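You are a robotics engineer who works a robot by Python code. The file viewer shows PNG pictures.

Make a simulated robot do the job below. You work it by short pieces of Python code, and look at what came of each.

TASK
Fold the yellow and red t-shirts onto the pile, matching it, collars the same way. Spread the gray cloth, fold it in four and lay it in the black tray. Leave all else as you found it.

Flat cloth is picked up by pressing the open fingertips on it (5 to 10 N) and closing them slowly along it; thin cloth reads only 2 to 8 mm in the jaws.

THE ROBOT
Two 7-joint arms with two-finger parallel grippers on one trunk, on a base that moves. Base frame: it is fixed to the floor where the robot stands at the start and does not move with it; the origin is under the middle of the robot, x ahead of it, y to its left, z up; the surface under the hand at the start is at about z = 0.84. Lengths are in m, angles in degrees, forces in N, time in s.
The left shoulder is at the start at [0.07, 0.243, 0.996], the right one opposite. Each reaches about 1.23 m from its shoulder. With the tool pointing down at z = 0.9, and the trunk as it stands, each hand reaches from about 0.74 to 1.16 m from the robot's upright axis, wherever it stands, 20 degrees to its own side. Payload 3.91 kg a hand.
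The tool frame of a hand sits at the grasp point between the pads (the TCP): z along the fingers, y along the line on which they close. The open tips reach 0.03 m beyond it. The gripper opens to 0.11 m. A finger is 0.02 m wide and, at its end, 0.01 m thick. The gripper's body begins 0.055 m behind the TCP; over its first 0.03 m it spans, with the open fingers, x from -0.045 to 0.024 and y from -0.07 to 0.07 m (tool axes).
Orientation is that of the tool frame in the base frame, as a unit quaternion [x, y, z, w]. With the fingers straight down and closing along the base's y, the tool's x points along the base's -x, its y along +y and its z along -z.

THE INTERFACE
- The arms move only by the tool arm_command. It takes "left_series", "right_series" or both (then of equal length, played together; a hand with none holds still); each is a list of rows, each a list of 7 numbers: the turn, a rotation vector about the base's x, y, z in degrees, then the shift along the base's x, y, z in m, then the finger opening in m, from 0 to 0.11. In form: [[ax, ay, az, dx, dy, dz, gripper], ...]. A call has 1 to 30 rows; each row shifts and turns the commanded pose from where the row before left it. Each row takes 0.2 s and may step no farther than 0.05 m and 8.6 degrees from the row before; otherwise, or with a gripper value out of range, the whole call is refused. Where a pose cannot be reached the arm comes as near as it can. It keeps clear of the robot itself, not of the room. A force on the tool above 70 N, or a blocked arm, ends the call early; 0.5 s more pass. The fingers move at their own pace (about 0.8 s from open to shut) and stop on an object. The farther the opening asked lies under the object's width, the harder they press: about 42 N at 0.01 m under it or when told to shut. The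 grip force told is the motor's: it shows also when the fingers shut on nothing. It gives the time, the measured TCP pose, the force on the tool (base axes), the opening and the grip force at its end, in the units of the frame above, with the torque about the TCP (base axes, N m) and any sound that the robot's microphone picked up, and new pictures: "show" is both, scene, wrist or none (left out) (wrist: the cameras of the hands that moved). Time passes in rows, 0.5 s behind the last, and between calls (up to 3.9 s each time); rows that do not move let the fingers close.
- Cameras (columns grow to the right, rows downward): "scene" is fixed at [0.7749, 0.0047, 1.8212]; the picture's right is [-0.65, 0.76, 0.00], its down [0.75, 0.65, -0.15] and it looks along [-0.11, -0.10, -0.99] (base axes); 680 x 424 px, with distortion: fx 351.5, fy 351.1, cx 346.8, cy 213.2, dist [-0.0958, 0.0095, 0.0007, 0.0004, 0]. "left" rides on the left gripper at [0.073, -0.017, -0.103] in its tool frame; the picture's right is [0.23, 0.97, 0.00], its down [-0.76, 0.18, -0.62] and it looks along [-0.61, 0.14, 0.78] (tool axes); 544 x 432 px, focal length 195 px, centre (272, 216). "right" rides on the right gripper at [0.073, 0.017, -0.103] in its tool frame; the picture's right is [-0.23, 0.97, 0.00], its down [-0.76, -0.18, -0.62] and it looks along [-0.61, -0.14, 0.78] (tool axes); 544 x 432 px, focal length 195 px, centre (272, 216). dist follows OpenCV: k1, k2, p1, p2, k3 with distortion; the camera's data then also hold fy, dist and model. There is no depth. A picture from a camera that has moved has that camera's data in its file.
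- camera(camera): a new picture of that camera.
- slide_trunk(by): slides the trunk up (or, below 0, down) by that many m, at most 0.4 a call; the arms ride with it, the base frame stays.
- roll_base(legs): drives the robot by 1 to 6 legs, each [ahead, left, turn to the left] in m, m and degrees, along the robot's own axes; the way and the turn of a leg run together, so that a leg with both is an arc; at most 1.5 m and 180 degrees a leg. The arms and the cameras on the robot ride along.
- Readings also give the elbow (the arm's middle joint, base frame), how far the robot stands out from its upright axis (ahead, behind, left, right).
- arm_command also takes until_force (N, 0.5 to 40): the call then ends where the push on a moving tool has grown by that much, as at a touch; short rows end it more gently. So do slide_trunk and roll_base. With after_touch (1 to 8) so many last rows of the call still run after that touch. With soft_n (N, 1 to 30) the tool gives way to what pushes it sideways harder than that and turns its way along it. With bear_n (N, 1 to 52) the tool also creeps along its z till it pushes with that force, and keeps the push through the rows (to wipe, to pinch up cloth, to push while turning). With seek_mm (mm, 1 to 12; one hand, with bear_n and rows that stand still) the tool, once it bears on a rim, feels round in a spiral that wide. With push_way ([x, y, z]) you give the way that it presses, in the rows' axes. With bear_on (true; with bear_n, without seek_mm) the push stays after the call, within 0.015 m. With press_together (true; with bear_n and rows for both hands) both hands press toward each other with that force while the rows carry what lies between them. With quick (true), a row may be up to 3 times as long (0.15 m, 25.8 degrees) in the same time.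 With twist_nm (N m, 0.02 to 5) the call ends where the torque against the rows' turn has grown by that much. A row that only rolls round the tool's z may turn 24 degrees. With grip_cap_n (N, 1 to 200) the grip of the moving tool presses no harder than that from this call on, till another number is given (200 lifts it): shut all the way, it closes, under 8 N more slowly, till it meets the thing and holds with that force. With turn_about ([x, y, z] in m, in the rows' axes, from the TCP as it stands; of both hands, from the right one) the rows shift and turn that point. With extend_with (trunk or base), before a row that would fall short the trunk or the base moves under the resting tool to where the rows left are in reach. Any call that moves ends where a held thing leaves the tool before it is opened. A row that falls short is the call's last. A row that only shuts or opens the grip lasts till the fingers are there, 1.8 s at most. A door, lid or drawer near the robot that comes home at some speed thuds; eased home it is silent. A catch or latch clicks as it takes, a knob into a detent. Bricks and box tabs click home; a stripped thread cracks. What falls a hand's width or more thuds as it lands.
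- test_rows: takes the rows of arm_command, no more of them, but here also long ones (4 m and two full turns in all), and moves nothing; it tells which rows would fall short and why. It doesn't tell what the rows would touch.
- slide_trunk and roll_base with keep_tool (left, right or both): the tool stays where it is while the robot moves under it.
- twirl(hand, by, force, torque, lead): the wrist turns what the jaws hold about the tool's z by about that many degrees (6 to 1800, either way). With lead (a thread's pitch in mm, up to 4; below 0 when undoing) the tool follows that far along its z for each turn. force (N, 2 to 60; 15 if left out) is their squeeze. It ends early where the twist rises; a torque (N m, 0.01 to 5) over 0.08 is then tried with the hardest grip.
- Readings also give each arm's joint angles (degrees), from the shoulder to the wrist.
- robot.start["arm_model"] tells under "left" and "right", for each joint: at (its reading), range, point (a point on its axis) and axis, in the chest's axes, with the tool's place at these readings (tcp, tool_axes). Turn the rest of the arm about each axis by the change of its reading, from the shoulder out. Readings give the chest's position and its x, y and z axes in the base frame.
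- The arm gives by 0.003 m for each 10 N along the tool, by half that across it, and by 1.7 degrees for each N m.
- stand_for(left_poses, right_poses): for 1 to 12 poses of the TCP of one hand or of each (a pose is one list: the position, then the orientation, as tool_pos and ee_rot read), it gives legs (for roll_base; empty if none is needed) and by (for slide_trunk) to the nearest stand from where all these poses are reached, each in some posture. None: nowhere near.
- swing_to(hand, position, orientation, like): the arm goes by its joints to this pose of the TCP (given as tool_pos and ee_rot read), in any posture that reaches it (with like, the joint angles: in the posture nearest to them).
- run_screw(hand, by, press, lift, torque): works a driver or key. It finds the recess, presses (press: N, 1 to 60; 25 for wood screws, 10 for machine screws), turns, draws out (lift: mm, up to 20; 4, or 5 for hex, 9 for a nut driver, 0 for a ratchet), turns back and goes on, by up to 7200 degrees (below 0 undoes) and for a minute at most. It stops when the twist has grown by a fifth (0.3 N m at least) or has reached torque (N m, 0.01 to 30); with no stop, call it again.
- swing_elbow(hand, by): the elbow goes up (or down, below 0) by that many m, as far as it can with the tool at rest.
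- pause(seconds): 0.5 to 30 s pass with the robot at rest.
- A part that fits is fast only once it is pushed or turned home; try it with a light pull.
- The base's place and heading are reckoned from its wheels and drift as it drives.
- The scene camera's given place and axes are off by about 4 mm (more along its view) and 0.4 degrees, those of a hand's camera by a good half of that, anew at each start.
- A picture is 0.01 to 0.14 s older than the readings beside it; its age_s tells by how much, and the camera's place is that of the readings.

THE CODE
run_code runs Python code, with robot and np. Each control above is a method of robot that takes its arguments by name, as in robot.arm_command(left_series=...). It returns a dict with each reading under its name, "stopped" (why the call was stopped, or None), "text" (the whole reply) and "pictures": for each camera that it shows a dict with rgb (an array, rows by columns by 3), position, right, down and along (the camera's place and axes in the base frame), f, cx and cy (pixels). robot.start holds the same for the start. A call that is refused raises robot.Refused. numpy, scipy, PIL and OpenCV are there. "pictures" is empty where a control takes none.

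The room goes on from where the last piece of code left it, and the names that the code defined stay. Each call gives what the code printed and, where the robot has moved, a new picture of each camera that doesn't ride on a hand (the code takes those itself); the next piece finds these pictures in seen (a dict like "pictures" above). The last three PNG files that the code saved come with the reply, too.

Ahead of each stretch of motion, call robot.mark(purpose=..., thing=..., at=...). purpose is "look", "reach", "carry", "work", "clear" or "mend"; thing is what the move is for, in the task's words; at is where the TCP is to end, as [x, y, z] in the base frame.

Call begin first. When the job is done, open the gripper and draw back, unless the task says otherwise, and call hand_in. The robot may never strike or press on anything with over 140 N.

Request:
begin()

```text
The code runs in /workdir/runs/start0.
clock: 0.0
left_tool_pos: [0.6304, 0.1168, 1.0288]
left_ee_rot: [0.0, 1.0, 0.001, -0.001]
left_ft_force: [0.0, 0.0, 0.0]
left_ft_torque: [0.0, 0.0, 0.0]
left_gripper_width: 0.11
left_grip_force: 0.0
left_joint angles: [111.2, 43.3, -88.5, 116.7, 110.8, -97.1, 75.0]
left_elbow: [0.46, 0.586, 1.148]
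right_tool_pos: [0.5551, -0.4302, 1.0758]
right_ee_rot: [0.0, 1.0, 0.001, 0.0]
right_ft_force: [0.0, 0.0, 0.0]
right_ft_torque: [0.0, 0.0, 0.0]
right_gripper_width: 0.11
right_grip_force: 0.1
right_joint angles: [-6.5, 118.1, 24.5, 120.7, -57.9, 88.9, -141.8]
right_elbow: [0.134, -0.712, 1.259]
trunk travel left (down, up): [-0.441, 0.499]
robot x, y, heading: [-0.0025, -0.0028, 0.1]
stands out: [0.68, 0.27, 0.66, 0.81]
chest position: [0.0072, -0.0016, 0.9953]
chest axes: [[1.0, 0.0002, -0.0073], [-0.0002, 1.0, 0.0017], [0.0073, -0.0017, 1.0]]
at 0 s; pictures: scene
```

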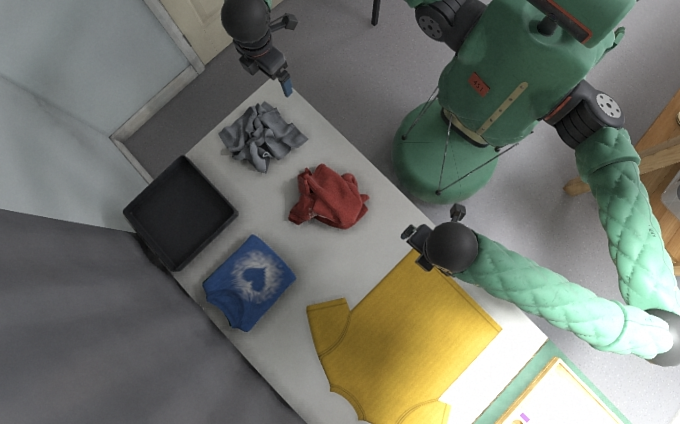

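```python
import numpy as np, cv2
from PIL import Image
print(robot.start.keys())
print(robot.start['text'])
print(robot.start['arm_model'])
pics={}
for c in ['scene','left','right']:
    r=robot.camera(camera=c)
    p=r['pictures'][c]
    pics[c]=p
    print(c,{k:v for k,v in p.items() if k!='rgb'})
    im=Image.fromarray(p['rgb']); im=im.resize((im.width*2,im.height*2),Image.LANCZOS); im.save(f'{c}0.png')
```

```text
dict_keys(['stopped', 'text', 'clock', 'left_tool_pos', 'left_ee_rot', 'left_ft_force', 'left_ft_torque', 'left_gripper_width', 'left_grip_force', 'left_joint angles', 'left_elbow', 'right_tool_pos', 'right_ee_rot', 'right_ft_force', 'right_ft_torque', 'right_gripper_width', 'right_grip_force', 'right_joint angles', 'right_elbow', 'trunk travel left (down, up)', 'robot x, y, heading', 'stands out', 'chest position', 'chest axes', 'pictures', 'arm_model'])
clock: 0.0
left_tool_pos: [0.6304, 0.1168, 1.0288]
left_ee_rot: [0.0, 1.0, 0.001, -0.001]
left_ft_force: [0.0, 0.0, 0.0]
left_ft_torque: [0.0, 0.0, 0.0]
left_gripper_width: 0.11
left_grip_force: 0.0
left_joint angles: [111.2, 43.3, -88.5, 116.7, 110.8, -97.1, 75.0]
left_elbow: [0.46, 0.586, 1.148]
right_tool_pos: [0.5551, -0.4302, 1.0758]
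right_ee_rot: [0.0, 1.0, 0.001, 0.0]
right_ft_force: [0.0, 0.0, 0.0]
right_ft_torque: [0.0, 0.0, 0.0]
right_gripper_width: 0.11
right_grip_force: 0.1
right_joint angles: [-6.5, 118.1, 24.5, 120.7, -57.9, 88.9, -141.8]
right_elbow: [0.134, -0.712, 1.259]
trunk travel left (down, up): [-0.441, 0.499]
robot x, y, heading: [-0.0025, -0.0028, 0.1]
stands out: [0.68, 0.27, 0.66, 0.81]
chest position: [0.0072, -0.0016, 0.9953]
chest axes: [[1.0, 0.0002, -0.0073], [-0.0002, 1.0, 0.0017], [0.0073, -0.0017, 1.0]]
{'left': {'at': [111.17, 43.27, -88.49, 116.71, 110.8, -97.09, 74.96], 'range': [[-66.0, 170.0], [-23.0, 147.0], [-147.0, 147.0], [2.0, 144.0], [-164.0, 164.0], [-115.0, 115.0], [-172.0, 172.0]], 'point': [[0.0628, 0.1575, 0.0009], [0.0628, 0.2441, 0.0008], [0.1726, 0.3554, 0.0441], [0.4522, 0.5881, 0.1553], [0.5261, 0.4456, 0.1893], [0.613, 0.1204, 0.2329], [0.6137, 0.1203, 0.1779]], 'axis': [[0.0, -1.0, 0.0017], [-0.3679, 0.0015, 0.9299], [-0.6771, -0.6859, -0.2667], [0.3846, -0.0208, -0.9229], [-0.2562, 0.9581, -0.1283], [-0.9656, -0.2598, -0.0117], [-0.0126, 0.0017, 0.9999]], 'slides': [False, False, False, False, False, False, False], 'tcp': [0.6154, 0.1201, 0.0429], 'tool_axes': [[-0.9999, -0.0004, -0.0126], [-0.0004, 1.0, -0.0017], [0.0126, -0.0017, -0.9999]]}, 'right': {'at': [-6.52, 118.07, 24.52, 120.68, -57.92, 88.91, -141.8], 'range': [[-66.0, 170.0], [-23.0, 147.0], [-147.0, 147.0], [2.0, 144.0], [-164.0, 164.0], [-115.0, 115.0], [-172.0, 172.0]], 'point': [[0.0627, -0.1542, 0.0014], [0.0627, -0.2409, 0.0016], [0.0709, -0.3839, 0.0777], [0.1248, -0.7104, 0.2653], [0.2698, -0.6361, 0.2838], [0.5367, -0.4263, 0.2805], [0.5374, -0.4264, 0.2255]], 'axis': [[0.0, -1.0, 0.0017], [-0.9943, 0.0002, 0.1063], [0.05, -0.8816, 0.4693], [-0.3273, 0.4295, 0.8417], [0.7861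, 0.6181, -0.0098], [-0.6181, 0.786, -0.0104], [0.0137, -0.0024, -0.9999]], 'slides': [False, False, False, False, False, False, False], 'tcp': [0.5393, -0.4267, 0.0905], 'tool_axes': [[-0.9999, 0.0003, -0.0137], [0.0003, 1.0, -0.0024], [0.0137, -0.0024, -0.9999]]}}
scene {'position': array([0.7749, 0.0047, 1.8212]), 'right': array([-0.6525,  0.7578,  0.    ]), 'down': array([ 0.7496,  0.6454, -0.1471]), 'along': array([-0.1114, -0.096 , -0.9891]), 'f': 351.5, 'cx': 346.8, 'cy': 213.2, 'fy': 351.1, 'dist': array([-0.0958,  0.0095,  0.0007,  0.0004,  0.    ]), 'model': 'radial', 'age_s': 0.128}
left {'position': array([0.5584, 0.0988, 1.1323]), 'right': array([-0.2292,  0.9733,  0.0016]), 'down': array([0.7632, 0.1787, 0.6209]), 'along': array([ 0.6041,  0.1436, -0.7839]), 'f': 195.2, 'cx': 272.0, 'cy': 216.0, 'age_s': 0.121}
right {'position': array([ 0.4822, -0.4124,  1.1784]), 'right': array([ 2.260e-01,  9.741e-01, -3.000e-04]), 'down': array([ 0.7631, -0.1769,  0.6215]), 'along': array([ 0.6054, -0.1407, -0.7834]), 'f': 195.2, 'cx': 272.0, 'cy': 216.0, 'age_s': 0.139}
at 0 s; pictures: scene0.png, left0.png, right0.png
```

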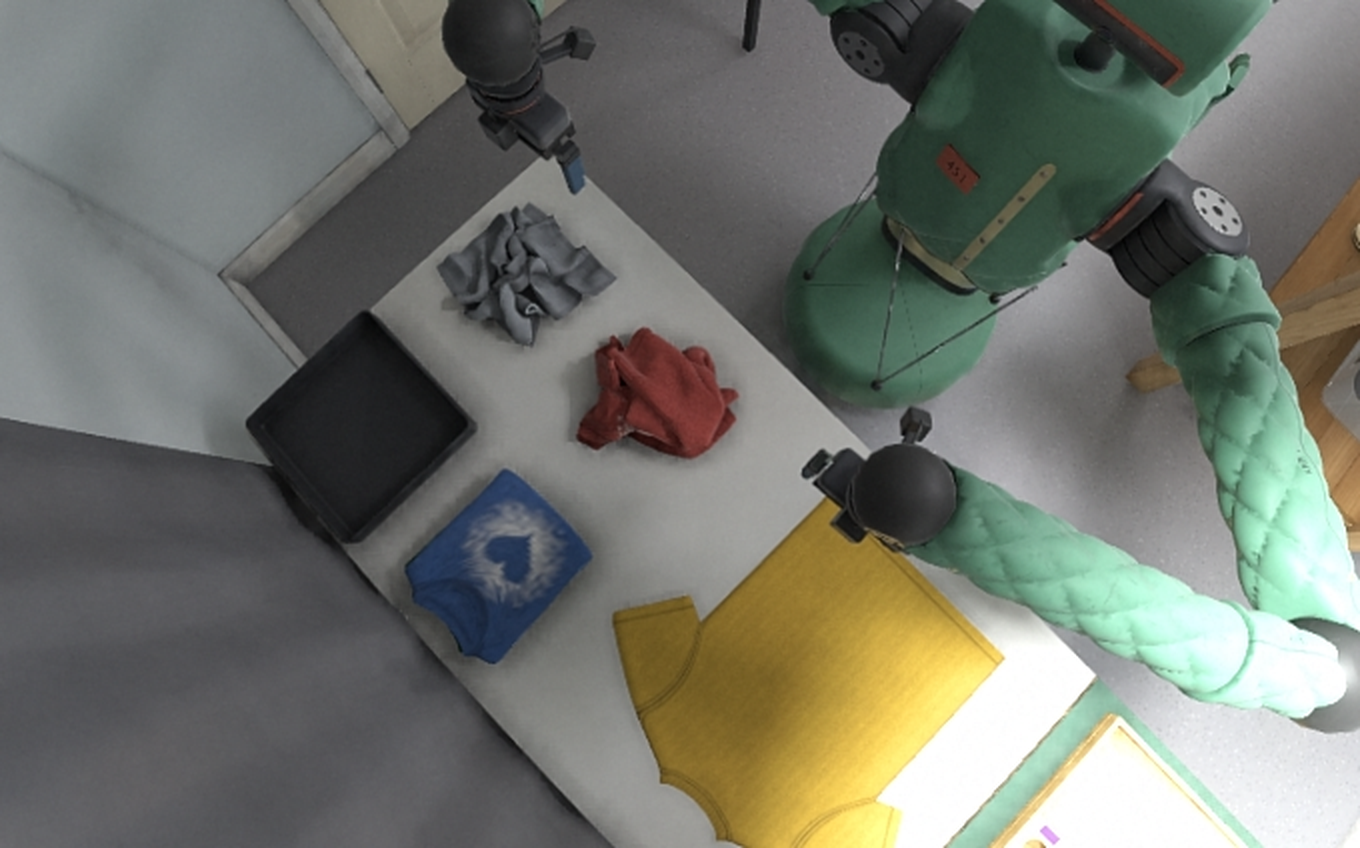

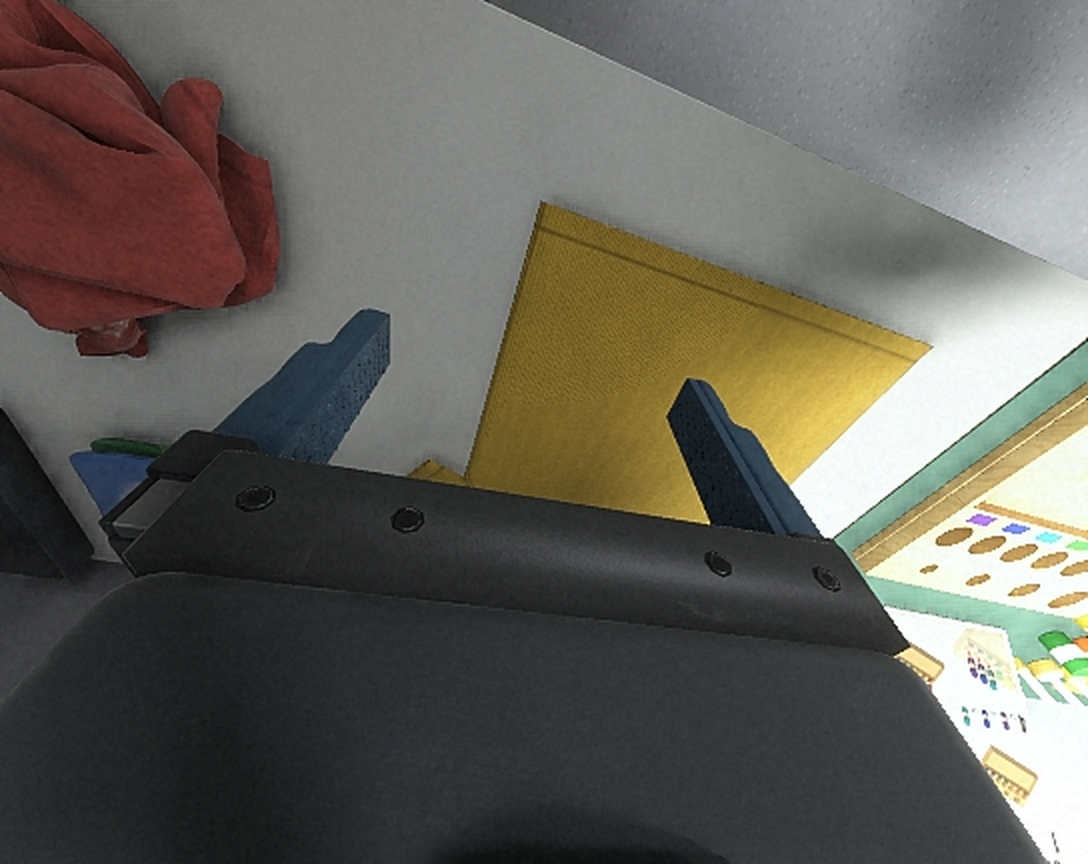

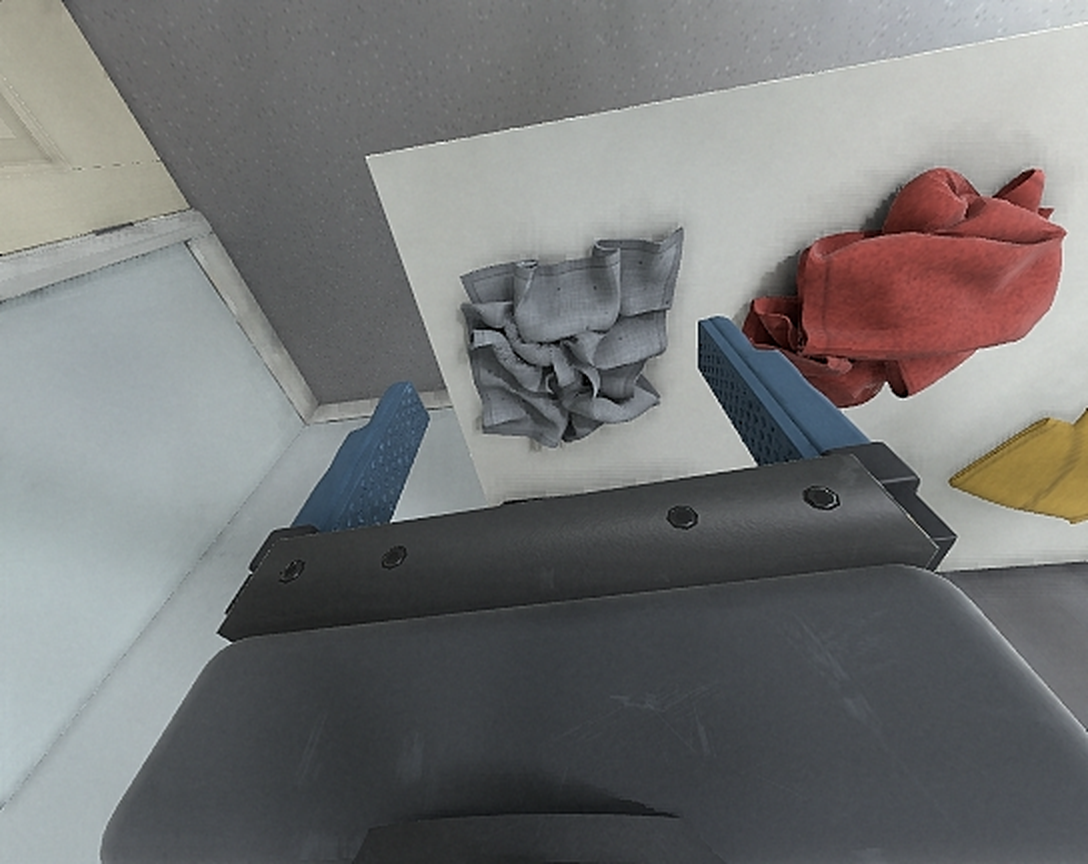

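```python
from PIL import ImageDraw
from scipy.spatial.transform import Rotation as Rot
def proj(p,P):
    P=np.asarray(P,float); d=P-p['position']
    X=d@p['right'];Y=d@p['down'];Z=d@p['along']
    x=X/Z;y=Y/Z
    if 'dist' in p and p.get('dist') is not None:
        k1,k2,p1,p2,k3=p['dist']; r2=x*x+y*y; f=1+k1*r2+k2*r2**2+k3*r2**3
        x,y=x*f+2*p1*x*y+p2*(r2+2*x*x), y*f+p1*(r2+2*y*y)+2*p2*x*y
    u=p['f']*x+p['cx']; v=p.get('fy',p['f'])*y+p['cy']
    u=np.where(Z>0.01,u,-1e4)
    return np.stack([u,v],-1)
def ray(p,u,v):
    if 'dist' in p and p.get('dist') is not None:
        K=np.array([[p['f'],0,p['cx']],[0,p.get('fy',p['f']),p['cy']],[0,0,1]])
        x,y=cv2.undistortPointsIter(np.array([[[u,v]]],float),K,np.array(p['dist']),None,None,(3,50,1e-9))[0,0]
    else:
        x=(u-p['cx'])/p['f'];y=(v-p['cy'])/p['f']
    d=x*p['right']+y*p['down']+p['along']; return d/np.linalg.norm(d)
def back(p,u,v,z=0.84):
    d=ray(p,u,v); t=(z-p['position'][2])/d[2]; return p['position']+t*d
def tri(*obs):
    A=np.zeros((3,3));b=np.zeros(3)
    for p,u,v in obs:
        d=ray(p,u,v);M=np.eye(3)-np.outer(d,d);A+=M;b+=M@p['position']
    X=np.linalg.solve(A,b)
    return X,[np.round(proj(p,X)-[u,v],1) for p,u,v in obs]
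def ortho(p,xr=(0.35,1.25),yr=(-0.75,0.75),z=0.84,s=1000,name=None,grid=0.1,gain=1.0,pts=None):
    # up=+x, left=+y
    xs=xr[1]-np.arange(int((xr[1]-xr[0])*s))/s; ys=yr[1]-np.arange(int((yr[1]-yr[0])*s))/s
    X,Y=np.meshgrid(xs,ys,indexing='ij')
    uv=proj(p,np.stack([X,Y,np.full_like(X,z)],-1)).astype(np.float32)
    im=cv2.remap(p['rgb'],uv[...,0],uv[...,1],cv2.INTER_CUBIC)
    if gain!=1.0: im=np.clip(255*(im/255.)**(1/gain),0,255).astype(np.uint8)
    if name:
        I=Image.fromarray(im).convert('RGBA');ov=Image.new('RGBA',I.size,(0,0,0,0));D=ImageDraw.Draw(ov)
        if grid:
            for gx in np.arange(np.ceil(xr[0]/grid-1e-6)*grid,xr[1]+1e-6,grid):
                r=(xr[1]-gx)*s; D.line([0,r,I.width,r],fill=(0,255,255,70)); D.text((2,r+1),f'x{gx:.2f}',fill=(255,0,255,255))
            for gy in np.arange(np.ceil(yr[0]/grid-1e-6)*grid,yr[1]+1e-6,grid):
                c=(yr[1]-gy)*s; D.line([c,0,c,I.height],fill=(0,255,255,70)); D.text((c+2,2),f'y{gy:.2f}',fill=(255,0,255,255))
        for q in (pts or []):
            r=(xr[1]-q[0])*s;c=(yr[1]-q[1])*s;D.ellipse([c-4,r-4,c+4,r+4],outline=(0,255,0,255),width=2)
        Image.alpha_composite(I,ov).convert('RGB').save(name)
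    return im
def crop(p,box,k,name,gain=1.0):
    a=p['rgb']
    if gain!=1.0: a=np.clip(255*(a/255.)**(1/gain),0,255).astype(np.uint8)
    im=Image.fromarray(a).crop(box); im.resize((im.width*k,im.height*k),Image.BICUBIC).save(name)
ortho(pics['scene'],name='o.png',gain=1.2)
crop(pics['scene'],(180,210,320,350),7,'pile.png',gain=1.5)
S,L,R=pics['scene'],pics['left'],pics['right']
print(tri((S,1003/2,659/2),(L,933/2,347/2)))
print(tri((S,616/2,612/2),(R,949/2,482/2)))
print(tri((S,690/2,597/2),(R,1048/2,417/2),(L,432/2,459/2)))
print(tri((S,617/2,277/2),(R,683/2,228/2)))
print(back(L,541/2,201/2),back(L,933/2,347/2),back(R,366/2,156/2))
```

```text
(array([0.62881473, 0.4515438 , 0.82989041]), [array([ 0.6, -0.2]), array([-1.4,  0.5])])
(array([ 0.92986672, -0.00491335,  0.8407483 ]), [array([-0.8,  0.1]), array([ 0.9, -0.6])])
(array([0.84445361, 0.05538093, 0.8413226 ]), [array([-0.7, -1.7]), array([-0.7,  0.1]), array([2.4, 1.3])])
(array([ 0.56976832, -0.3208198 ,  0.83926653]), [array([-0.1,  0. ]), array([ 0.1, -0.2])])
[0.59756848 0.10651406 0.84      ] [0.62516095 0.44112143 0.84      ] [ 0.47192334 -0.53965426  0.84      ]
at 0 s; pictures: o.png, pile.png
```

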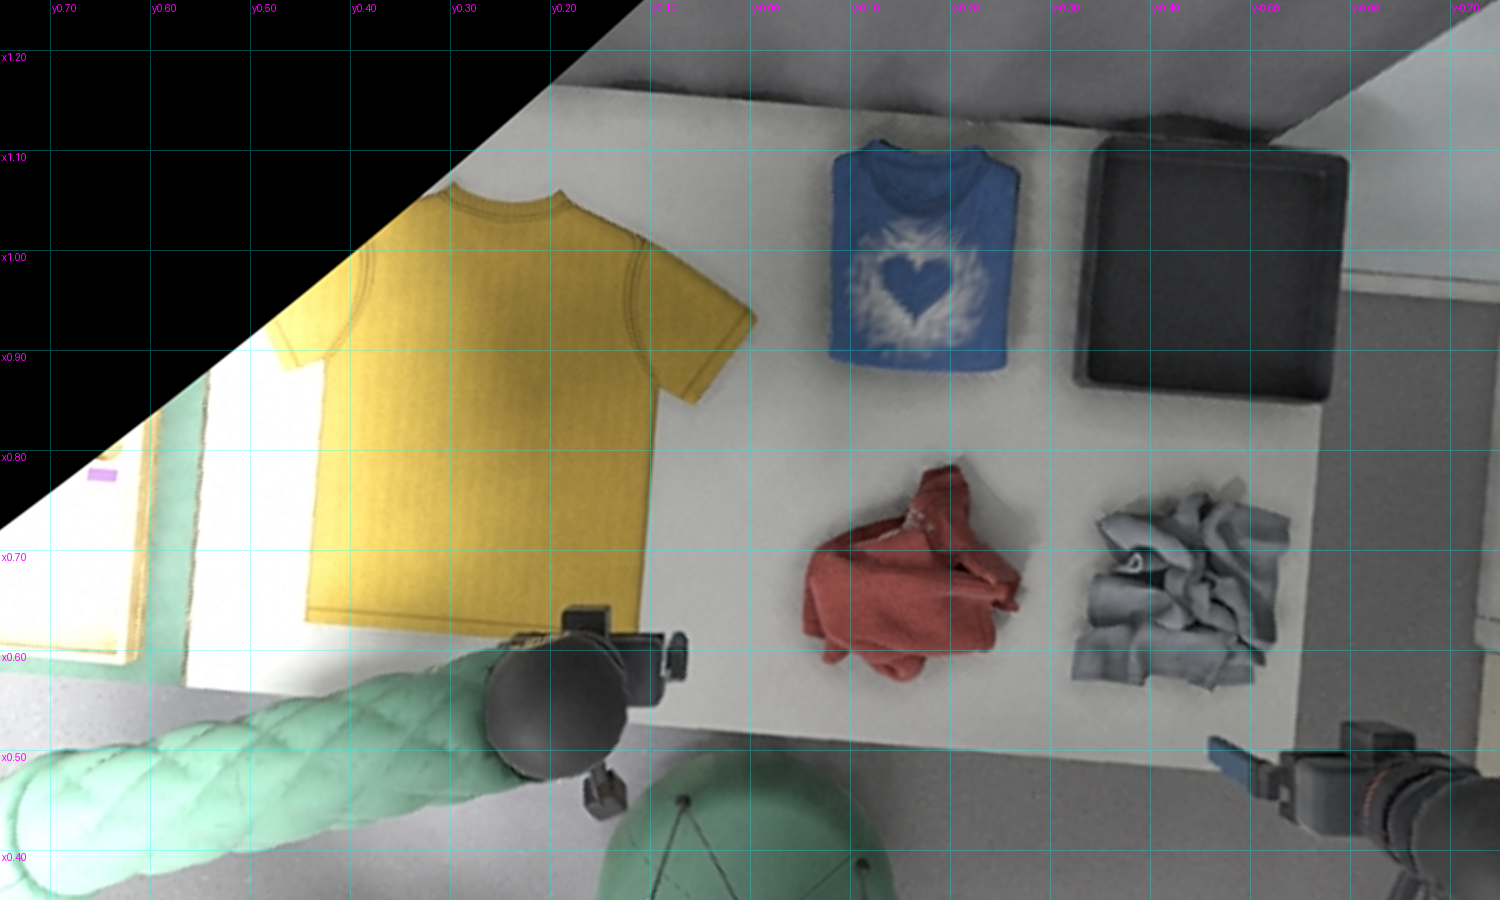

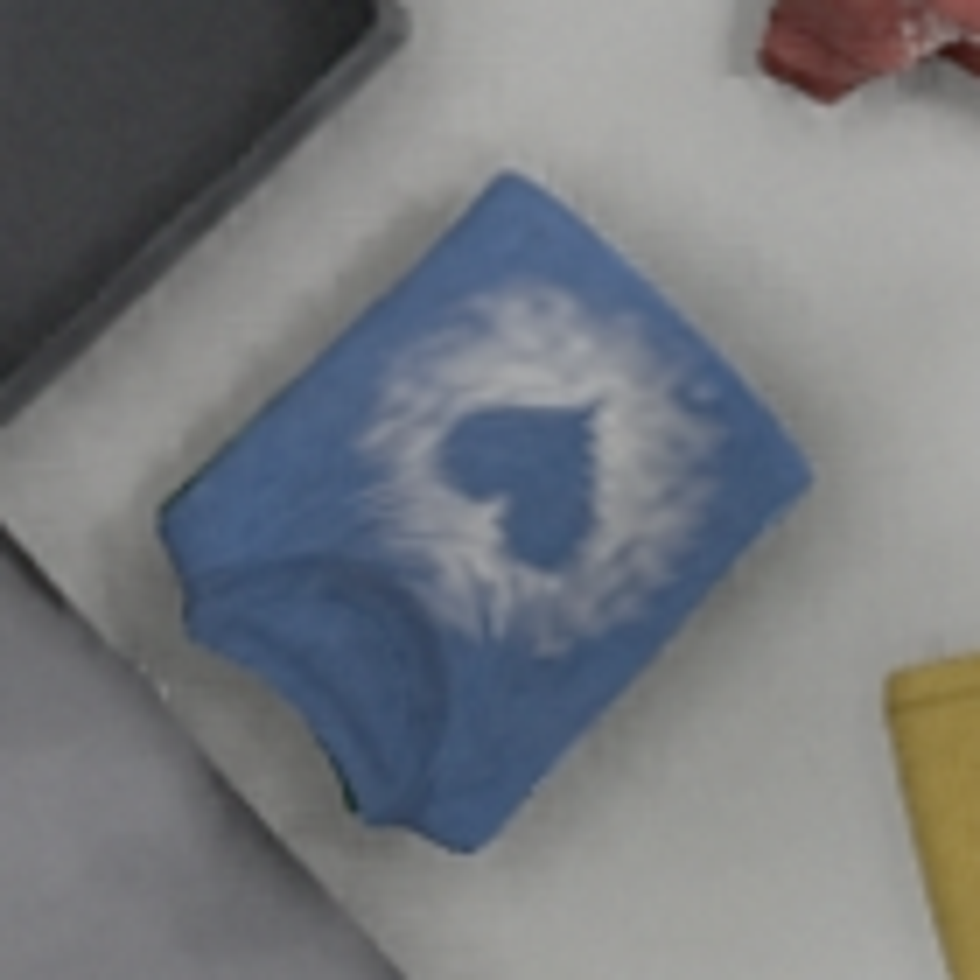

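```python
AM=robot.start['arm_model']
def fk(hand,q,chest=None,axes=None):
    m=AM[hand]; Rm=np.eye(3); t=np.zeros(3); pts=[]
    for i in range(7):
        a=np.array(m['axis'][i]);a/=np.linalg.norm(a); p=np.array(m['point'][i])
        pts.append(Rm@p+t)
        Ri=Rot.from_rotvec(a*np.radians(q[i]-m['at'][i])).as_matrix()
        t=t+Rm@(p-Ri@p); Rm=Rm@Ri
    tcp=Rm@np.array(m['tcp'])+t; T=Rm@np.array(m['tool_axes']).T
    c=np.array(robot.start['chest position'] if chest is None else chest); A=np.array(robot.start['chest axes'] if axes is None else axes).T
    return c+A@tcp, A@T, [c+A@p for p in pts]
for h in ['left','right']:
    print(fk(h,robot.start[h+'_joint angles'])[0], robot.start[h+'_tool_pos'])
st=robot.start
def test_to(hand,p,rv=(0,0,0)):
    d=np.array(p)-np.array(st[hand+'_tool_pos'])
    r=robot.test_rows(**{hand+'_series':[list(rv)+list(map(float,d))+[0.05]]})
    return r
for hand,p in [('left',[0.62,0.12,0.87]),('left',[0.64,0.44,0.87]),('left',[0.95,0.48,0.87]),('right',[0.92,0.02,0.87]),('right',[0.62,0.12,0.87]),('right',[0.64,0.44,0.87]),('right',[1.08,-0.17,0.9]),('left',[1.08,-0.17,0.9])]:
    r=test_to(hand,p); print(hand,p,r['text'])
print(r.keys())
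```

```text
[0.62300642 0.11889895 1.03417417] [0.6304, 0.1168, 1.0288]
[ 0.54709794 -0.42817516  1.08116374] [0.5551, -0.4302, 1.0758]
left [0.62, 0.12, 0.87] every row is in reach
left [0.64, 0.44, 0.87] every row is in reach
left [0.95, 0.48, 0.87] every row is in reach
right [0.92, 0.02, 0.87] right hand would fall short: row 1 (row 1: joint 1, 2 at its end (1 is at the shoulder); short by 0.184 m and 0.0 degrees; another posture of the arm reaches the last pose; with extend_with the robot looks for a place from which the rows are in reach)
right [0.62, 0.12, 0.87] right hand would fall short: row 1 (row 1: joint 1, 2 at its end (1 is at the shoulder); short by 0.153 m and 0.0 degrees; the last pose is in reach with the trunk moved by 0.1 m; with extend_with the robot looks for a place from which the rows are in reach)
right [0.64, 0.44, 0.87] right hand would fall short: row 1 (row 1: joint 1, 2 at its end (1 is at the shoulder); short by 0.472 m and 0.0 degrees; the last pose is in reach with the trunk moved by 0.05 m; with extend_with the robot looks for a place from which the rows are in reach)
right [1.08, -0.17, 0.9] right hand would fall short: row 1 (row 1: joint 1, 2 at its end (1 is at the shoulder); short by 0.173 m and 0.0 degrees; another posture of the arm reaches the last pose; with extend_with the robot looks for a place from which the rows are in reach)
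left [1.08, -0.17, 0.9] left hand would fall short: row 1 (row 1: the arm is stretched; short by 0.055 m and 0.0 degrees; no clear posture reaches the last pose from here; it does with the base 0.2 m ahead and 0.0 to the left; with extend_with the robot looks for a place from which the rows are in reach)
dict_keys(['stopped', 'text', 'left hand would fall short', 'pictures'])
at 0 s; pictures: scene
```

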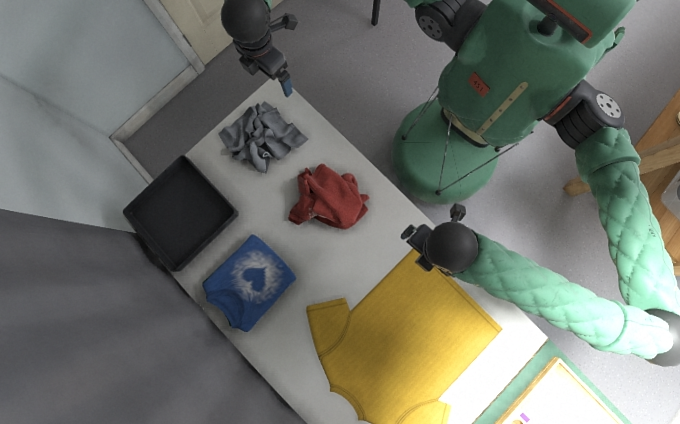

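```python
crop(L,(0,190,130,300),8,'a.png',gain=1.4)
ortho(S,xr=(0.55,1.15),yr=(-0.32,0.55),s=1700,name='o.png',gain=1.1,grid=0.05)
print('floor leg',back(S,570,188,0), back(S,374,24,0), back(S,650,130,0.7))
for z in (0.84,0.86,0.88):
    print(z,[np.round(back(S,180+u/7,210+v/7,z)[:2],3) for u,v in [(508,168),(818,478),(472,856),(155,515),(185,635),(365,825)]])
print(tri((S,180+508/7,210+168/7),(L,36,226.5)))
```

```text
floor leg [-3.40928027e-01  6.68935306e-01 -2.22044605e-16] [-3.89175133e-01 -7.86784250e-01  2.22044605e-16] [-0.30768339  0.53364824  0.7       ]
0.84 [array([ 0.883, -0.253]), array([ 0.892, -0.076]), array([ 1.092, -0.082]), array([ 1.079, -0.267]), array([ 1.105, -0.226]), array([ 1.111, -0.121])]
0.86 [array([ 0.88 , -0.248]), array([ 0.89 , -0.075]), array([ 1.085, -0.08 ]), array([ 1.073, -0.262]), array([ 1.099, -0.221]), array([ 1.104, -0.119])]
0.88 [array([ 0.878, -0.243]), array([ 0.887, -0.073]), array([ 1.079, -0.078]), array([ 1.067, -0.256]), array([ 1.092, -0.216]), array([ 1.097, -0.116])]
(array([ 0.87577402, -0.24701832,  0.87534966]), [array([-0.1, -1.6]), array([3.2, 1.4])])
at 0 s; pictures: a.png, o.png
```

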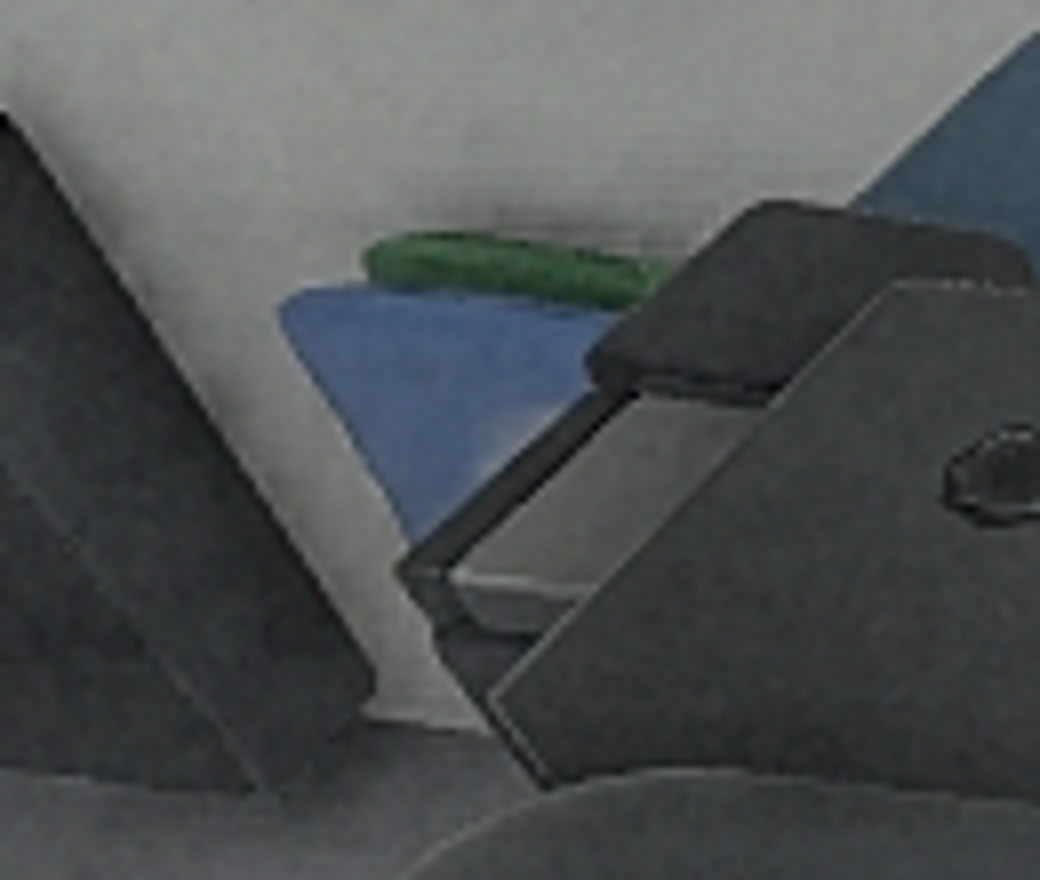

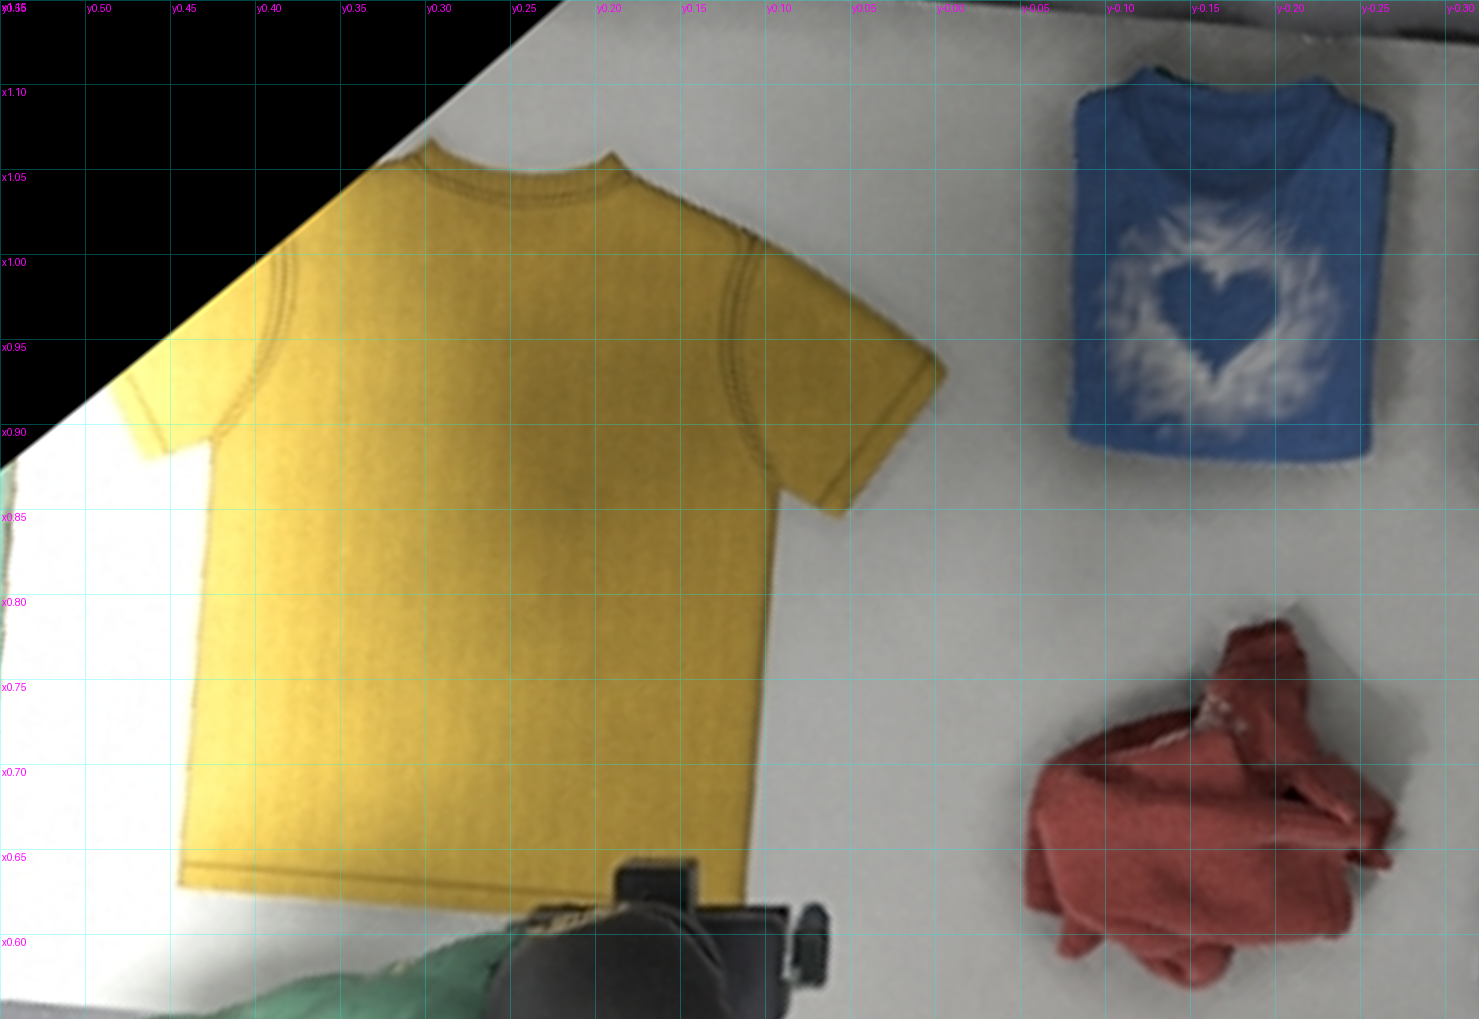

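```python
from scipy.optimize import least_squares
R0=np.array([[-1,0,0],[0,1,0],[0,0,-1.]])
def ori(yaw=0,lean=(0,0,0)):
    return Rot.from_rotvec(np.radians(lean)).as_matrix()@Rot.from_euler('z',yaw,degrees=True).as_matrix()@R0
def ik(hand,p,T,q0,dz=0,base=(0,0),w=0.0003):
    rg=np.array(AM[hand]['range']); c=np.array(robot.start['chest position'])+[base[0]+0.007,base[1],dz-0.005]
    mid=rg.mean(1);hr=(rg[:,1]-rg[:,0])/2
    def f(q):
        P,TT,pts=fk(hand,q,c)
        return np.r_[P-p,0.3*Rot.from_matrix(TT@T.T).as_rotvec(),w*3*((q-mid)/hr)**3,w*0.02*(q-q0)]
    s=least_squares(f,np.clip(q0,rg[:,0]+2,rg[:,1]-2),bounds=(rg[:,0]+1,rg[:,1]-1))
    P,TT,pts=fk(hand,s.x,c)
    return s.x,np.linalg.norm(P-p),pts[3]
qL=np.array(robot.start['left_joint angles']); qR=qL*np.array([1,1,-1,1,-1,-1,-1])
print(fk('right',qR)[:2])
np.set_printoptions(precision=3,suppress=True,linewidth=160)
for dz,base in [(0,(0,0)),(0.15,(0,0)),(0.25,(0.08,0))]:
  print('dz',dz,base)
  for hand,p,yaw in [('left',[0.62,0.12,0.87],0),('left',[0.95,0.48,0.87],0),('left',[0.95,0.48,0.87],180),('left',[0.92,0.18,0.87],0),('left',[1.05,0.3,0.87],90),('left',[1.07,-0.08,0.92],0),('left',[1.07,-0.25,0.92],0),('left',[0.9,-0.25,0.92],0),('right',[0.92,0.02,0.87],0),('right',[0.92,0.32,0.87],0),('right',[0.64,0.44,0.87],0),('right',[1.05,0.18,0.87],-90),('right',[1.07,-0.25,0.92],0),('right',[1.02,0.33,0.87],0),('right',[0.6,-0.33,0.87],0)]:
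    q,e,el=ik(hand,np.array(p),ori(yaw),qL if hand=='left' else qR,dz,base)
    print(hand,p,yaw,q.round(0),round(e,3),el)
```

```text
(array([-0.03572523, -0.89742009,  1.15824502]), array([[-0.63660542, -0.76479412, -0.09953781],
       [ 0.75684687, -0.59469526, -0.27109001],
       [ 0.14812279, -0.24790558,  0.95741751]]))
dz 0 (0, 0)
left [0.62, 0.12, 0.87] 0 [105.  45. -99. 123. 100. -86.  77.] 0.0 [0.474 0.598 1.09 ]
left [0.95, 0.48, 0.87] 0 [ 99.  47. -97.  67.  96. -91.  20.] 0.0 [0.468 0.614 1.045]
left [0.95, 0.48, 0.87] 180 [ 117.   34. -146.   54.  139.  -77.  171.] 0.04 [0.504 0.524 1.171]
left [0.92, 0.18, 0.87] 0 [100.  33. -98.  79.  99. -89.  45.] 0.0 [0.543 0.509 1.066]
left [1.05, 0.3, 0.87] 90 [ 97.  27. -96.  49.  97. -91. 112.] 0.0 [0.574 0.453 1.044]
left [1.07, -0.08, 0.92] 0 [ 96. -14. -85.   8.  87. -96.  22.] 0.006 [0.589 0.076 1.053]
left [1.07, -0.25, 0.92] 0 [ 97. -22. -89.   9.  93. -90.  31.] 0.052 [0.561 0.006 1.05 ]
left [0.9, -0.25, 0.92] 0 [100.  -6. -95.  52. 102. -92.  58.] 0.0 [0.603 0.152 1.085]
right [0.92, 0.02, 0.87] 0 [ 105.  -22.  146.   26. -140.  -96.    6.] 0.109 [ 0.577 -0.059  1.092]
right [0.92, 0.32, 0.87] 0 [  95.  -22.  146.    3. -126.  -97.   22.] 0.164 [ 0.587 -0.059  1.006]
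right [0.64, 0.44, 0.87] 0 [  94.  -22.  146.    3. -112. -110.   27.] 0.395 [ 0.587 -0.059  0.996]
right [1.05, 0.18, 0.87] -90 [ 95. -22. 146.   3.  39.  91. -70.] 0.033 [ 0.587 -0.059  1.008]
right [1.07, -0.25, 0.92] 0 [ 104.  -18.  110.   41. -110.  -90.  -21.] 0.0 [ 0.59  -0.107  1.101]
right [1.02, 0.33, 0.87] 0 [  95.  -22.  146.    3. -128.  -88.   20.] 0.143 [ 0.587 -0.059  1.004]
right [0.6, -0.33, 0.87] 0 [ 144.  -22.  146.  125. -125.  -50.  -63.] 0.034 [ 0.398 -0.059  1.387]
dz 0.15 (0, 0)
left [0.62, 0.12, 0.87] 0 [  90.   45. -100.  123.   85.  -82.   79.] 0.0 [0.487 0.597 1.137]
left [0.95, 0.48, 0.87] 0 [ 87.  47. -94.  67.  90. -83.  20.] 0.0 [0.471 0.614 1.117]
left [0.95, 0.48, 0.87] 180 [ 107.   34. -146.   55.  140.  -67.  171.] 0.036 [0.526 0.528 1.247]
left [0.92, 0.18, 0.87] 0 [ 89.  33. -97.  79.  90. -82.  46.] 0.0 [0.549 0.509 1.126]
left [1.05, 0.3, 0.87] 90 [ 86.  27. -93.  49.  91. -84. 112.] 0.0 [0.576 0.453 1.108]
left [1.07, -0.08, 0.92] 0 [ 88. -14. -86.   9.  85. -89.  22.] 0.001 [0.593 0.077 1.125]
left [1.07, -0.25, 0.92] 0 [ 88. -22. -90.   9.  88. -83.  31.] 0.047 [0.564 0.006 1.125]
left [0.9, -0.25, 0.92] 0 [ 90.  -5. -95.  54.  93. -86.  59.] 0.0 [0.613 0.159 1.142]
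right [0.92, 0.02, 0.87] 0 [  95.  -22.  146.   26. -141.  -87.    6.] 0.107 [ 0.587 -0.059  1.156]
right [0.92, 0.32, 0.87] 0 [  85.  -22.  146.    3. -129.  -88.   19.] 0.162 [ 0.582 -0.059  1.069]
right [0.64, 0.44, 0.87] 0 [  81.  -22.  146.    3. -116. -100.   20.] 0.38 [ 0.574 -0.059  1.028]
right [1.05, 0.18, 0.87] -90 [ 86. -22. 146.   3.  36.  82. -70.] 0.033 [ 0.583 -0.059  1.079]
right [1.07, -0.25, 0.92] 0 [  96.  -19.  111.   44. -108.  -81.  -22.] 0.0 [ 0.598 -0.098  1.179]
right [1.02, 0.33, 0.87] 0 [  86.  -22.  146.    3. -131.  -80.   18.] 0.143 [ 0.583 -0.059  1.074]
right [0.6, -0.33, 0.87] 0 [ 128.  -22.  146.  125. -104.  -45.  -78.] 0.034 [ 0.497 -0.059  1.43 ]
dz 0.25 (0.08, 0)
left [0.62, 0.12, 0.87] 0 [  79.   46. -101.  130.   71.  -80.   86.] 0.0 [0.549 0.606 1.155]
left [0.95, 0.48, 0.87] 0 [ 79.  54. -93.  80.  86. -77.  26.] 0.0 [0.497 0.66  1.173]
left [0.95, 0.48, 0.87] 180 [ 105.   41. -146.   67.  137.  -56.  171.] 0.042 [0.572 0.583 1.319]
left [0.92, 0.18, 0.87] 0 [ 81.  38. -97.  90.  83. -78.  53.] 0.0 [0.599 0.548 1.169]
left [1.05, 0.3, 0.87] 90 [ 80.  35. -93.  66.  86. -79. 121.] 0.0 [0.613 0.524 1.159]
left [1.07, -0.08, 0.92] 0 [ 84.   4. -94.  49.  88. -82.  45.] 0.0 [0.695 0.245 1.178]
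left [1.07, -0.25, 0.92] 0 [ 82. -22. -90.  13.  85. -83.  35.] 0.003 [0.64  0.006 1.172]
left [0.9, -0.25, 0.92] 0 [ 85.  -1. -97.  69.  88. -81.  70.] 0.0 [0.695 0.2   1.186]
right [0.92, 0.02, 0.87] 0 [  88.  -22.  146.   26. -141.  -84.    6.] 0.152 [ 0.664 -0.059  1.191]
right [0.92, 0.32, 0.87] 0 [  78.  -22.  146.    3. -130.  -86.   18.] 0.19 [ 0.648 -0.059  1.103]
right [0.64, 0.44, 0.87] 0 [  70.  -22.  146.    3. -117.  -95.   16.] 0.406 [ 0.623 -0.059  1.035]
right [1.05, 0.18, 0.87] -90 [ 80. -22. 146.   3.  36.  82. -70.] 0.054 [ 0.653 -0.059  1.122]
right [1.07, -0.25, 0.92] 0 [ 103.  -22.  135.   64. -122.  -62.  -28.] 0.0 [ 0.661 -0.064  1.33 ]
right [1.02, 0.33, 0.87] 0 [  79.  -22.  146.    3. -131.  -79.   17.] 0.155 [ 0.651 -0.059  1.115]
right [0.6, -0.33, 0.87] 0 [ 117.  -22.  146.  131.  -81.  -45. -100.] 0.035 [ 0.625 -0.059  1.444]
at 0 s; pictures: none, as the robot has not moved
```

```python
import itertools
best=[]
for sg in itertools.product([1,-1],repeat=5):
    q=qL*np.array([sg[0],1,sg[1],1,sg[2],sg[3],sg[4]])
    P,T,pts=fk('right',q); best.append((np.linalg.norm(P-[0.623,-0.122,1.034]),q,P,T[:,0],T[:,2],pts[3]))
best.sort(key=lambda b:b[0])
for b in best[:6]: print(b)
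rng=np.random.default_rng(0)
rg=np.array(AM['right']['range'])
for i in range(14):
    q0=rng.uniform(rg[:,0],rg[:,1]); q,e,el=ik('right',np.array([0.9,0.03,0.9]),ori(0),q0)
    if e<0.003: print(q.round(0),el)
```

```text
(np.float64(0.003463367333066141), array([111.2,  43.3, -88.5, 116.7, 110.8, -97.1, -75. ]), array([ 0.623, -0.119,  1.034]), array([ 0.865, -0.501,  0.005]), array([ 0.006, -0.   , -1.   ]), array([ 0.46 , -0.586,  1.148]))
(np.float64(0.0034797047227978777), array([111.2,  43.3, -88.5, 116.7, 110.8, -97.1,  75. ]), array([ 0.623, -0.119,  1.034]), array([-1.   ,  0.001, -0.006]), array([ 0.006, -0.   , -1.   ]), array([ 0.46 , -0.586,  1.148]))
(np.float64(0.1328544477321033), array([ 111.2,   43.3,  -88.5,  116.7, -110.8,   97.1,   75. ]), array([ 0.742, -0.157,  1.082]), array([ 0.761, -0.021,  0.649]), array([ 0.632, -0.201, -0.748]), array([ 0.46 , -0.586,  1.148]))
(np.float64(0.13294847647126964), array([ 111.2,   43.3,  -88.5,  116.7, -110.8,   97.1,  -75. ]), array([ 0.742, -0.157,  1.082]), array([-0.586,  0.508, -0.632]), array([ 0.632, -0.201, -0.748]), array([ 0.46 , -0.586,  1.148]))
(np.float64(0.35271311824957785), array([ 111.2,   43.3,  -88.5,  116.7, -110.8,  -97.1,   75. ]), array([ 0.489, -0.125,  1.36 ]), array([ 0.628, -0.513,  0.585]), array([-0.696, -0.036,  0.717]), array([ 0.46 , -0.586,  1.148]))
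(np.float64(0.3527415472129808), array([ 111.2,   43.3,  -88.5,  116.7, -110.8,  -97.1,  -75. ]), array([ 0.49 , -0.125,  1.361]), array([-0.718,  0.016, -0.696]), array([-0.696, -0.036,  0.717]), array([ 0.46 , -0.586,  1.148]))
[ 109.   15. -110.   75.  112.  -81.   54.] [ 0.583 -0.352  1.152]
[ 100.   17.  -96.   75.  -80.   90. -123.] [ 0.596 -0.368  1.083]
[ 104.   17. -102.   75.  -75.   87. -124.] [ 0.591 -0.364  1.111]
[ 94.  17. -85.  75.  92. -97.  58.] [ 0.603 -0.368  1.03 ]
[ 94.  17. -86.  75.  93. -96.  58.] [ 0.602 -0.369  1.034]
at 0 s; pictures: none, as the robot has not moved
```

```python
qR=qL.copy()
print('right wall', back(S,112,137,0), back(S,205,70,0), back(S,150,182,0))
def segdist(a,b,c,d):
    s=np.linspace(0,1,21)[:,None]; A=a+s*(b-a);B=c+s*(d-c)
    return np.linalg.norm(A[:,None]-B[None],axis=-1).min()
def pair(pl,Tl,pr,Tr,dz=0.25,base=(0.1,0.15)):
    c=np.array(robot.start['chest position'])+[base[0]+0.007,base[1],dz-0.005]
    out=[];ch=[]
    for h,p,T in (('left',pl,Tl),('right',pr,Tr)):
        q,e,el=ik(h,np.array(p),T,qL,dz,base); P,_,pts=fk(h,q,c); ch.append([pts[1],pts[3],pts[5],P]); out.append((q.round(0),round(e,3)))
    d=min(segdist(ch[0][i],ch[0][i+1],ch[1][j],ch[1][j+1]) for i in range(3) for j in range(3))
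    print(out,'clear',round(d,3))
pair([0.62,0.13,0.87],ori(-4),[0.93,0.02,0.87],ori(-4))
pair([0.62,0.24,0.885],ori(-4,(-35,0,0)),[0.95,0.31,0.885],ori(-4,(-35,0,0)))
pair([0.97,0.49,0.87],ori(-4),[0.645,0.42,0.87],ori(-4))
pair([0.95,0.2,0.885],ori(-4,(35,0,0)),[0.635,0.31,0.885],ori(-4,(35,0,0)))
pair([1.03,0.32,0.87],ori(-94),[1.02,0.175,0.87],ori(86))
pair([0.64,0.35,0.89],ori(-94,(0,-35,0)),[0.63,0.205,0.89],ori(86,(0,-35,0)))
c=np.array(robot.start['chest position'])+[0.107,0.15,0.245]
q0=np.array(robot.start['right_joint angles'])
q1,e,el=ik('right',np.array([0.92,0.02,1.02]),ori(-4),qL,0.25,(0.1,0.15)); print(q1)
for s in np.linspace(0,1,9):
    P,T,pts=fk('right',q0+s*(q1-q0),c); print(P,pts[3],T[:,2])
```

```text
right wall [ 1.111 -1.477  0.   ] [ 0.469 -1.341  0.   ] [ 1.143 -1.104  0.   ]
[(array([  81.,   29., -104.,  125.,   73.,  -80.,   95.]), np.float64(0.0)), (array([ 82.,  35., -97.,  91.,  83., -78.,  61.]), np.float64(0.0))] clear 0.315
[(array([ 62.,  57., -86., 133.,  76., -52.,  68.]), np.float64(0.0)), (array([  88.,   -8., -112.,   57.,   85., -102.,   69.]), np.float64(0.0))] clear 0.259
[(array([ 80.,  47., -95.,  85.,  84., -78.,  34.]), np.float64(0.0)), (array([  81.,    1., -102.,  101.,   79.,  -80.,  106.]), np.float64(0.0))] clear 0.246
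[(array([  92.,   13., -117.,   78.,   83.,  -97.,   62.]), np.float64(0.0)), (array([ 62.,  26., -85., 121.,  63., -61.,  97.]), np.float64(0.0))] clear 0.237
[(array([ 82.,  30., -96.,  74.,  86., -78., -50.]), np.float64(0.0)), (array([ 82.,  15., -97.,  68.,  86., -79., -32.]), np.float64(0.0))] clear 0.145
[(array([  74.,   59., -104.,  142.,   27.,  -80.,   -1.]), np.float64(0.0)), (array([  91.,   17., -117.,  132.,   41.,  -88.,   38.]), np.float64(0.0))] clear 0.145
[ 93.763  36.661 -98.531  95.933  92.369 -83.438  62.926]
[ 0.654 -0.278  1.326] [ 0.241 -0.562  1.504] [ 0.006 -0.001 -1.   ]
[ 0.681 -0.28   1.324] [ 0.195 -0.605  1.416] [ 0.185  0.597 -0.781]
[ 0.74  -0.302  1.343] [ 0.19  -0.629  1.318] [ 0.438  0.854 -0.28 ]
[ 0.822 -0.339  1.336] [ 0.226 -0.632  1.227] [0.675 0.726 0.13 ]
[ 0.918 -0.343  1.276] [ 0.295 -0.615  1.16 ] [0.863 0.469 0.188]
[ 0.998 -0.275  1.181] [ 0.386 -0.58   1.128] [ 0.935  0.344 -0.087]
[ 1.026 -0.153  1.09 ] [ 0.483 -0.527  1.137] [ 0.791  0.352 -0.5  ]
[ 0.99  -0.038  1.03 ] [ 0.57  -0.462  1.185] [ 0.431  0.286 -0.856]
[0.92 0.02 1.02] [ 0.632 -0.386  1.266] [ 0.  0. -1.]
at 0 s; pictures: none, as the robot has not moved
```

```python
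def quat(T): return [float(x) for x in Rot.from_matrix(T).as_quat()]
def brief(r):
    global st
    st=r
    print('stopped:',r['stopped'],'t',r.get('clock'))
    for h in ('left','right'):
        if h+'_tool_pos' in r:
            print(' ',h,r[h+'_tool_pos'],r[h+'_ee_rot'],'F',r[h+'_ft_force'],'w',r[h+'_gripper_width'],'g',r[h+'_grip_force'],'q',r[h+'_joint angles'])
robot.mark(purpose='reach',thing='yellow t-shirt',at=[0.85,0.0,1.05])
r=robot.slide_trunk(by=0.25); brief(r)
r=robot.roll_base(legs=[[0.10,0.15,0]]); brief(r)
q1,e,el=ik('right',np.array([0.85,0.0,1.05]),ori(-4.4),qL,0.25,(0.1,0.15))
r=robot.swing_to(hand='right',position=[0.85,0.0,1.05],orientation=quat(ori(-4.4)),like=[float(x) for x in q1]); brief(r); print(r['text'])
def snap(*cs):
    for c in cs: pics[c]=robot.camera(camera=c)['pictures'][c]
    return [pics[c] for c in cs]
S0,L0,R0p=S,L,R
S,L,R=snap('scene','left','right')
ortho(L,xr=(0.5,1.15),yr=(-0.3,0.6),s=1300,name='ol.png',grid=0.05)
ortho(R,xr=(0.5,1.15),yr=(-0.3,0.6),s=1300,name='or.png',grid=0.05)
```

```text
stopped: None t 3.6
  left [0.6316, 0.1164, 1.2782] [0.0, 1.0, 0.002, -0.002] F [-0.2, -0.2, 0.2] w 0.11 g 0.0 q [111.2, 43.3, -88.6, 116.9, 110.8, -97.0, 75.0]
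  right [0.5558, -0.4302, 1.3248] [0.0, 1.0, 0.001, -0.001] F [0.1, 0.0, -0.1] w 0.11 g 0.0 q [-6.5, 117.9, 24.5, 120.9, -58.0, 88.9, -141.6]
stopped: None t 5.8
  left [0.7331, 0.267, 1.2783] [0.0, 1.0, 0.001, -0.002] F [-0.3, 0.1, -0.2] w 0.11 g 0.1 q [111.2, 43.4, -88.6, 116.9, 110.9, -97.1, 75.1]
  right [0.6568, -0.28, 1.3258] [0.001, 1.0, 0.0, -0.001] F [0.0, -0.2, -0.4] w 0.11 g 0.1 q [-6.4, 117.9, 24.5, 120.9, -57.9, 89.0, -141.6]
stopped: None t 13.9
  left [0.7324, 0.2666, 1.2785] [0.001, 1.0, 0.001, -0.002] F [-0.3, 0.0, 0.0] w 0.11 g 0.1 q [111.3, 43.4, -88.6, 117.4, 110.8, -96.9, 75.4]
  right [0.8501, 0.0001, 1.0495] [0.037, 0.999, 0.002, 0.0] F [0.2, 0.2, 0.1] w 0.11 g 0.1 q [94.3, 42.9, -95.7, 107.8, 91.7, -86.0, 68.9]
clock: 13.9
left_tool_pos: [0.7324, 0.2666, 1.2785]
left_ee_rot: [0.001, 1.0, 0.001, -0.002]
left_ft_force: [-0.3, 0.0, 0.0]
left_ft_torque: [0.0, -0.04, 0.0]
left_gripper_width: 0.11
left_grip_force: 0.1
left_joint angles: [111.3, 43.4, -88.6, 117.4, 110.8, -96.9, 75.4]
left_elbow: [0.562, 0.736, 1.402]
right_tool_pos: [0.8501, 0.0001, 1.0495]
right_ee_rot: [0.037, 0.999, 0.002, 0.0]
right_ft_force: [0.2, 0.2, 0.1]
right_ft_torque: [-0.03, 0.03, 0.0]
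right_gripper_width: 0.11
right_grip_force: 0.1
right_joint angles: [94.3, 42.9, -95.7, 107.8, 91.7, -86.0, 68.9]
right_elbow: [0.591, -0.435, 1.277]
trunk travel left (down, up): [-0.692, 0.248]
robot x, y, heading: [0.1006, 0.1513, -0.3]
stands out: [0.8, 0.27, 0.67, 0.67]
chest position: [0.1136, 0.1494, 1.2484]
chest axes: [[0.9999, -0.002, -0.0099], [0.002, 1.0, 0.0001], [0.0099, -0.0001, 1.0]]
at 14 s; pictures: scene, ol.png, or.png
```

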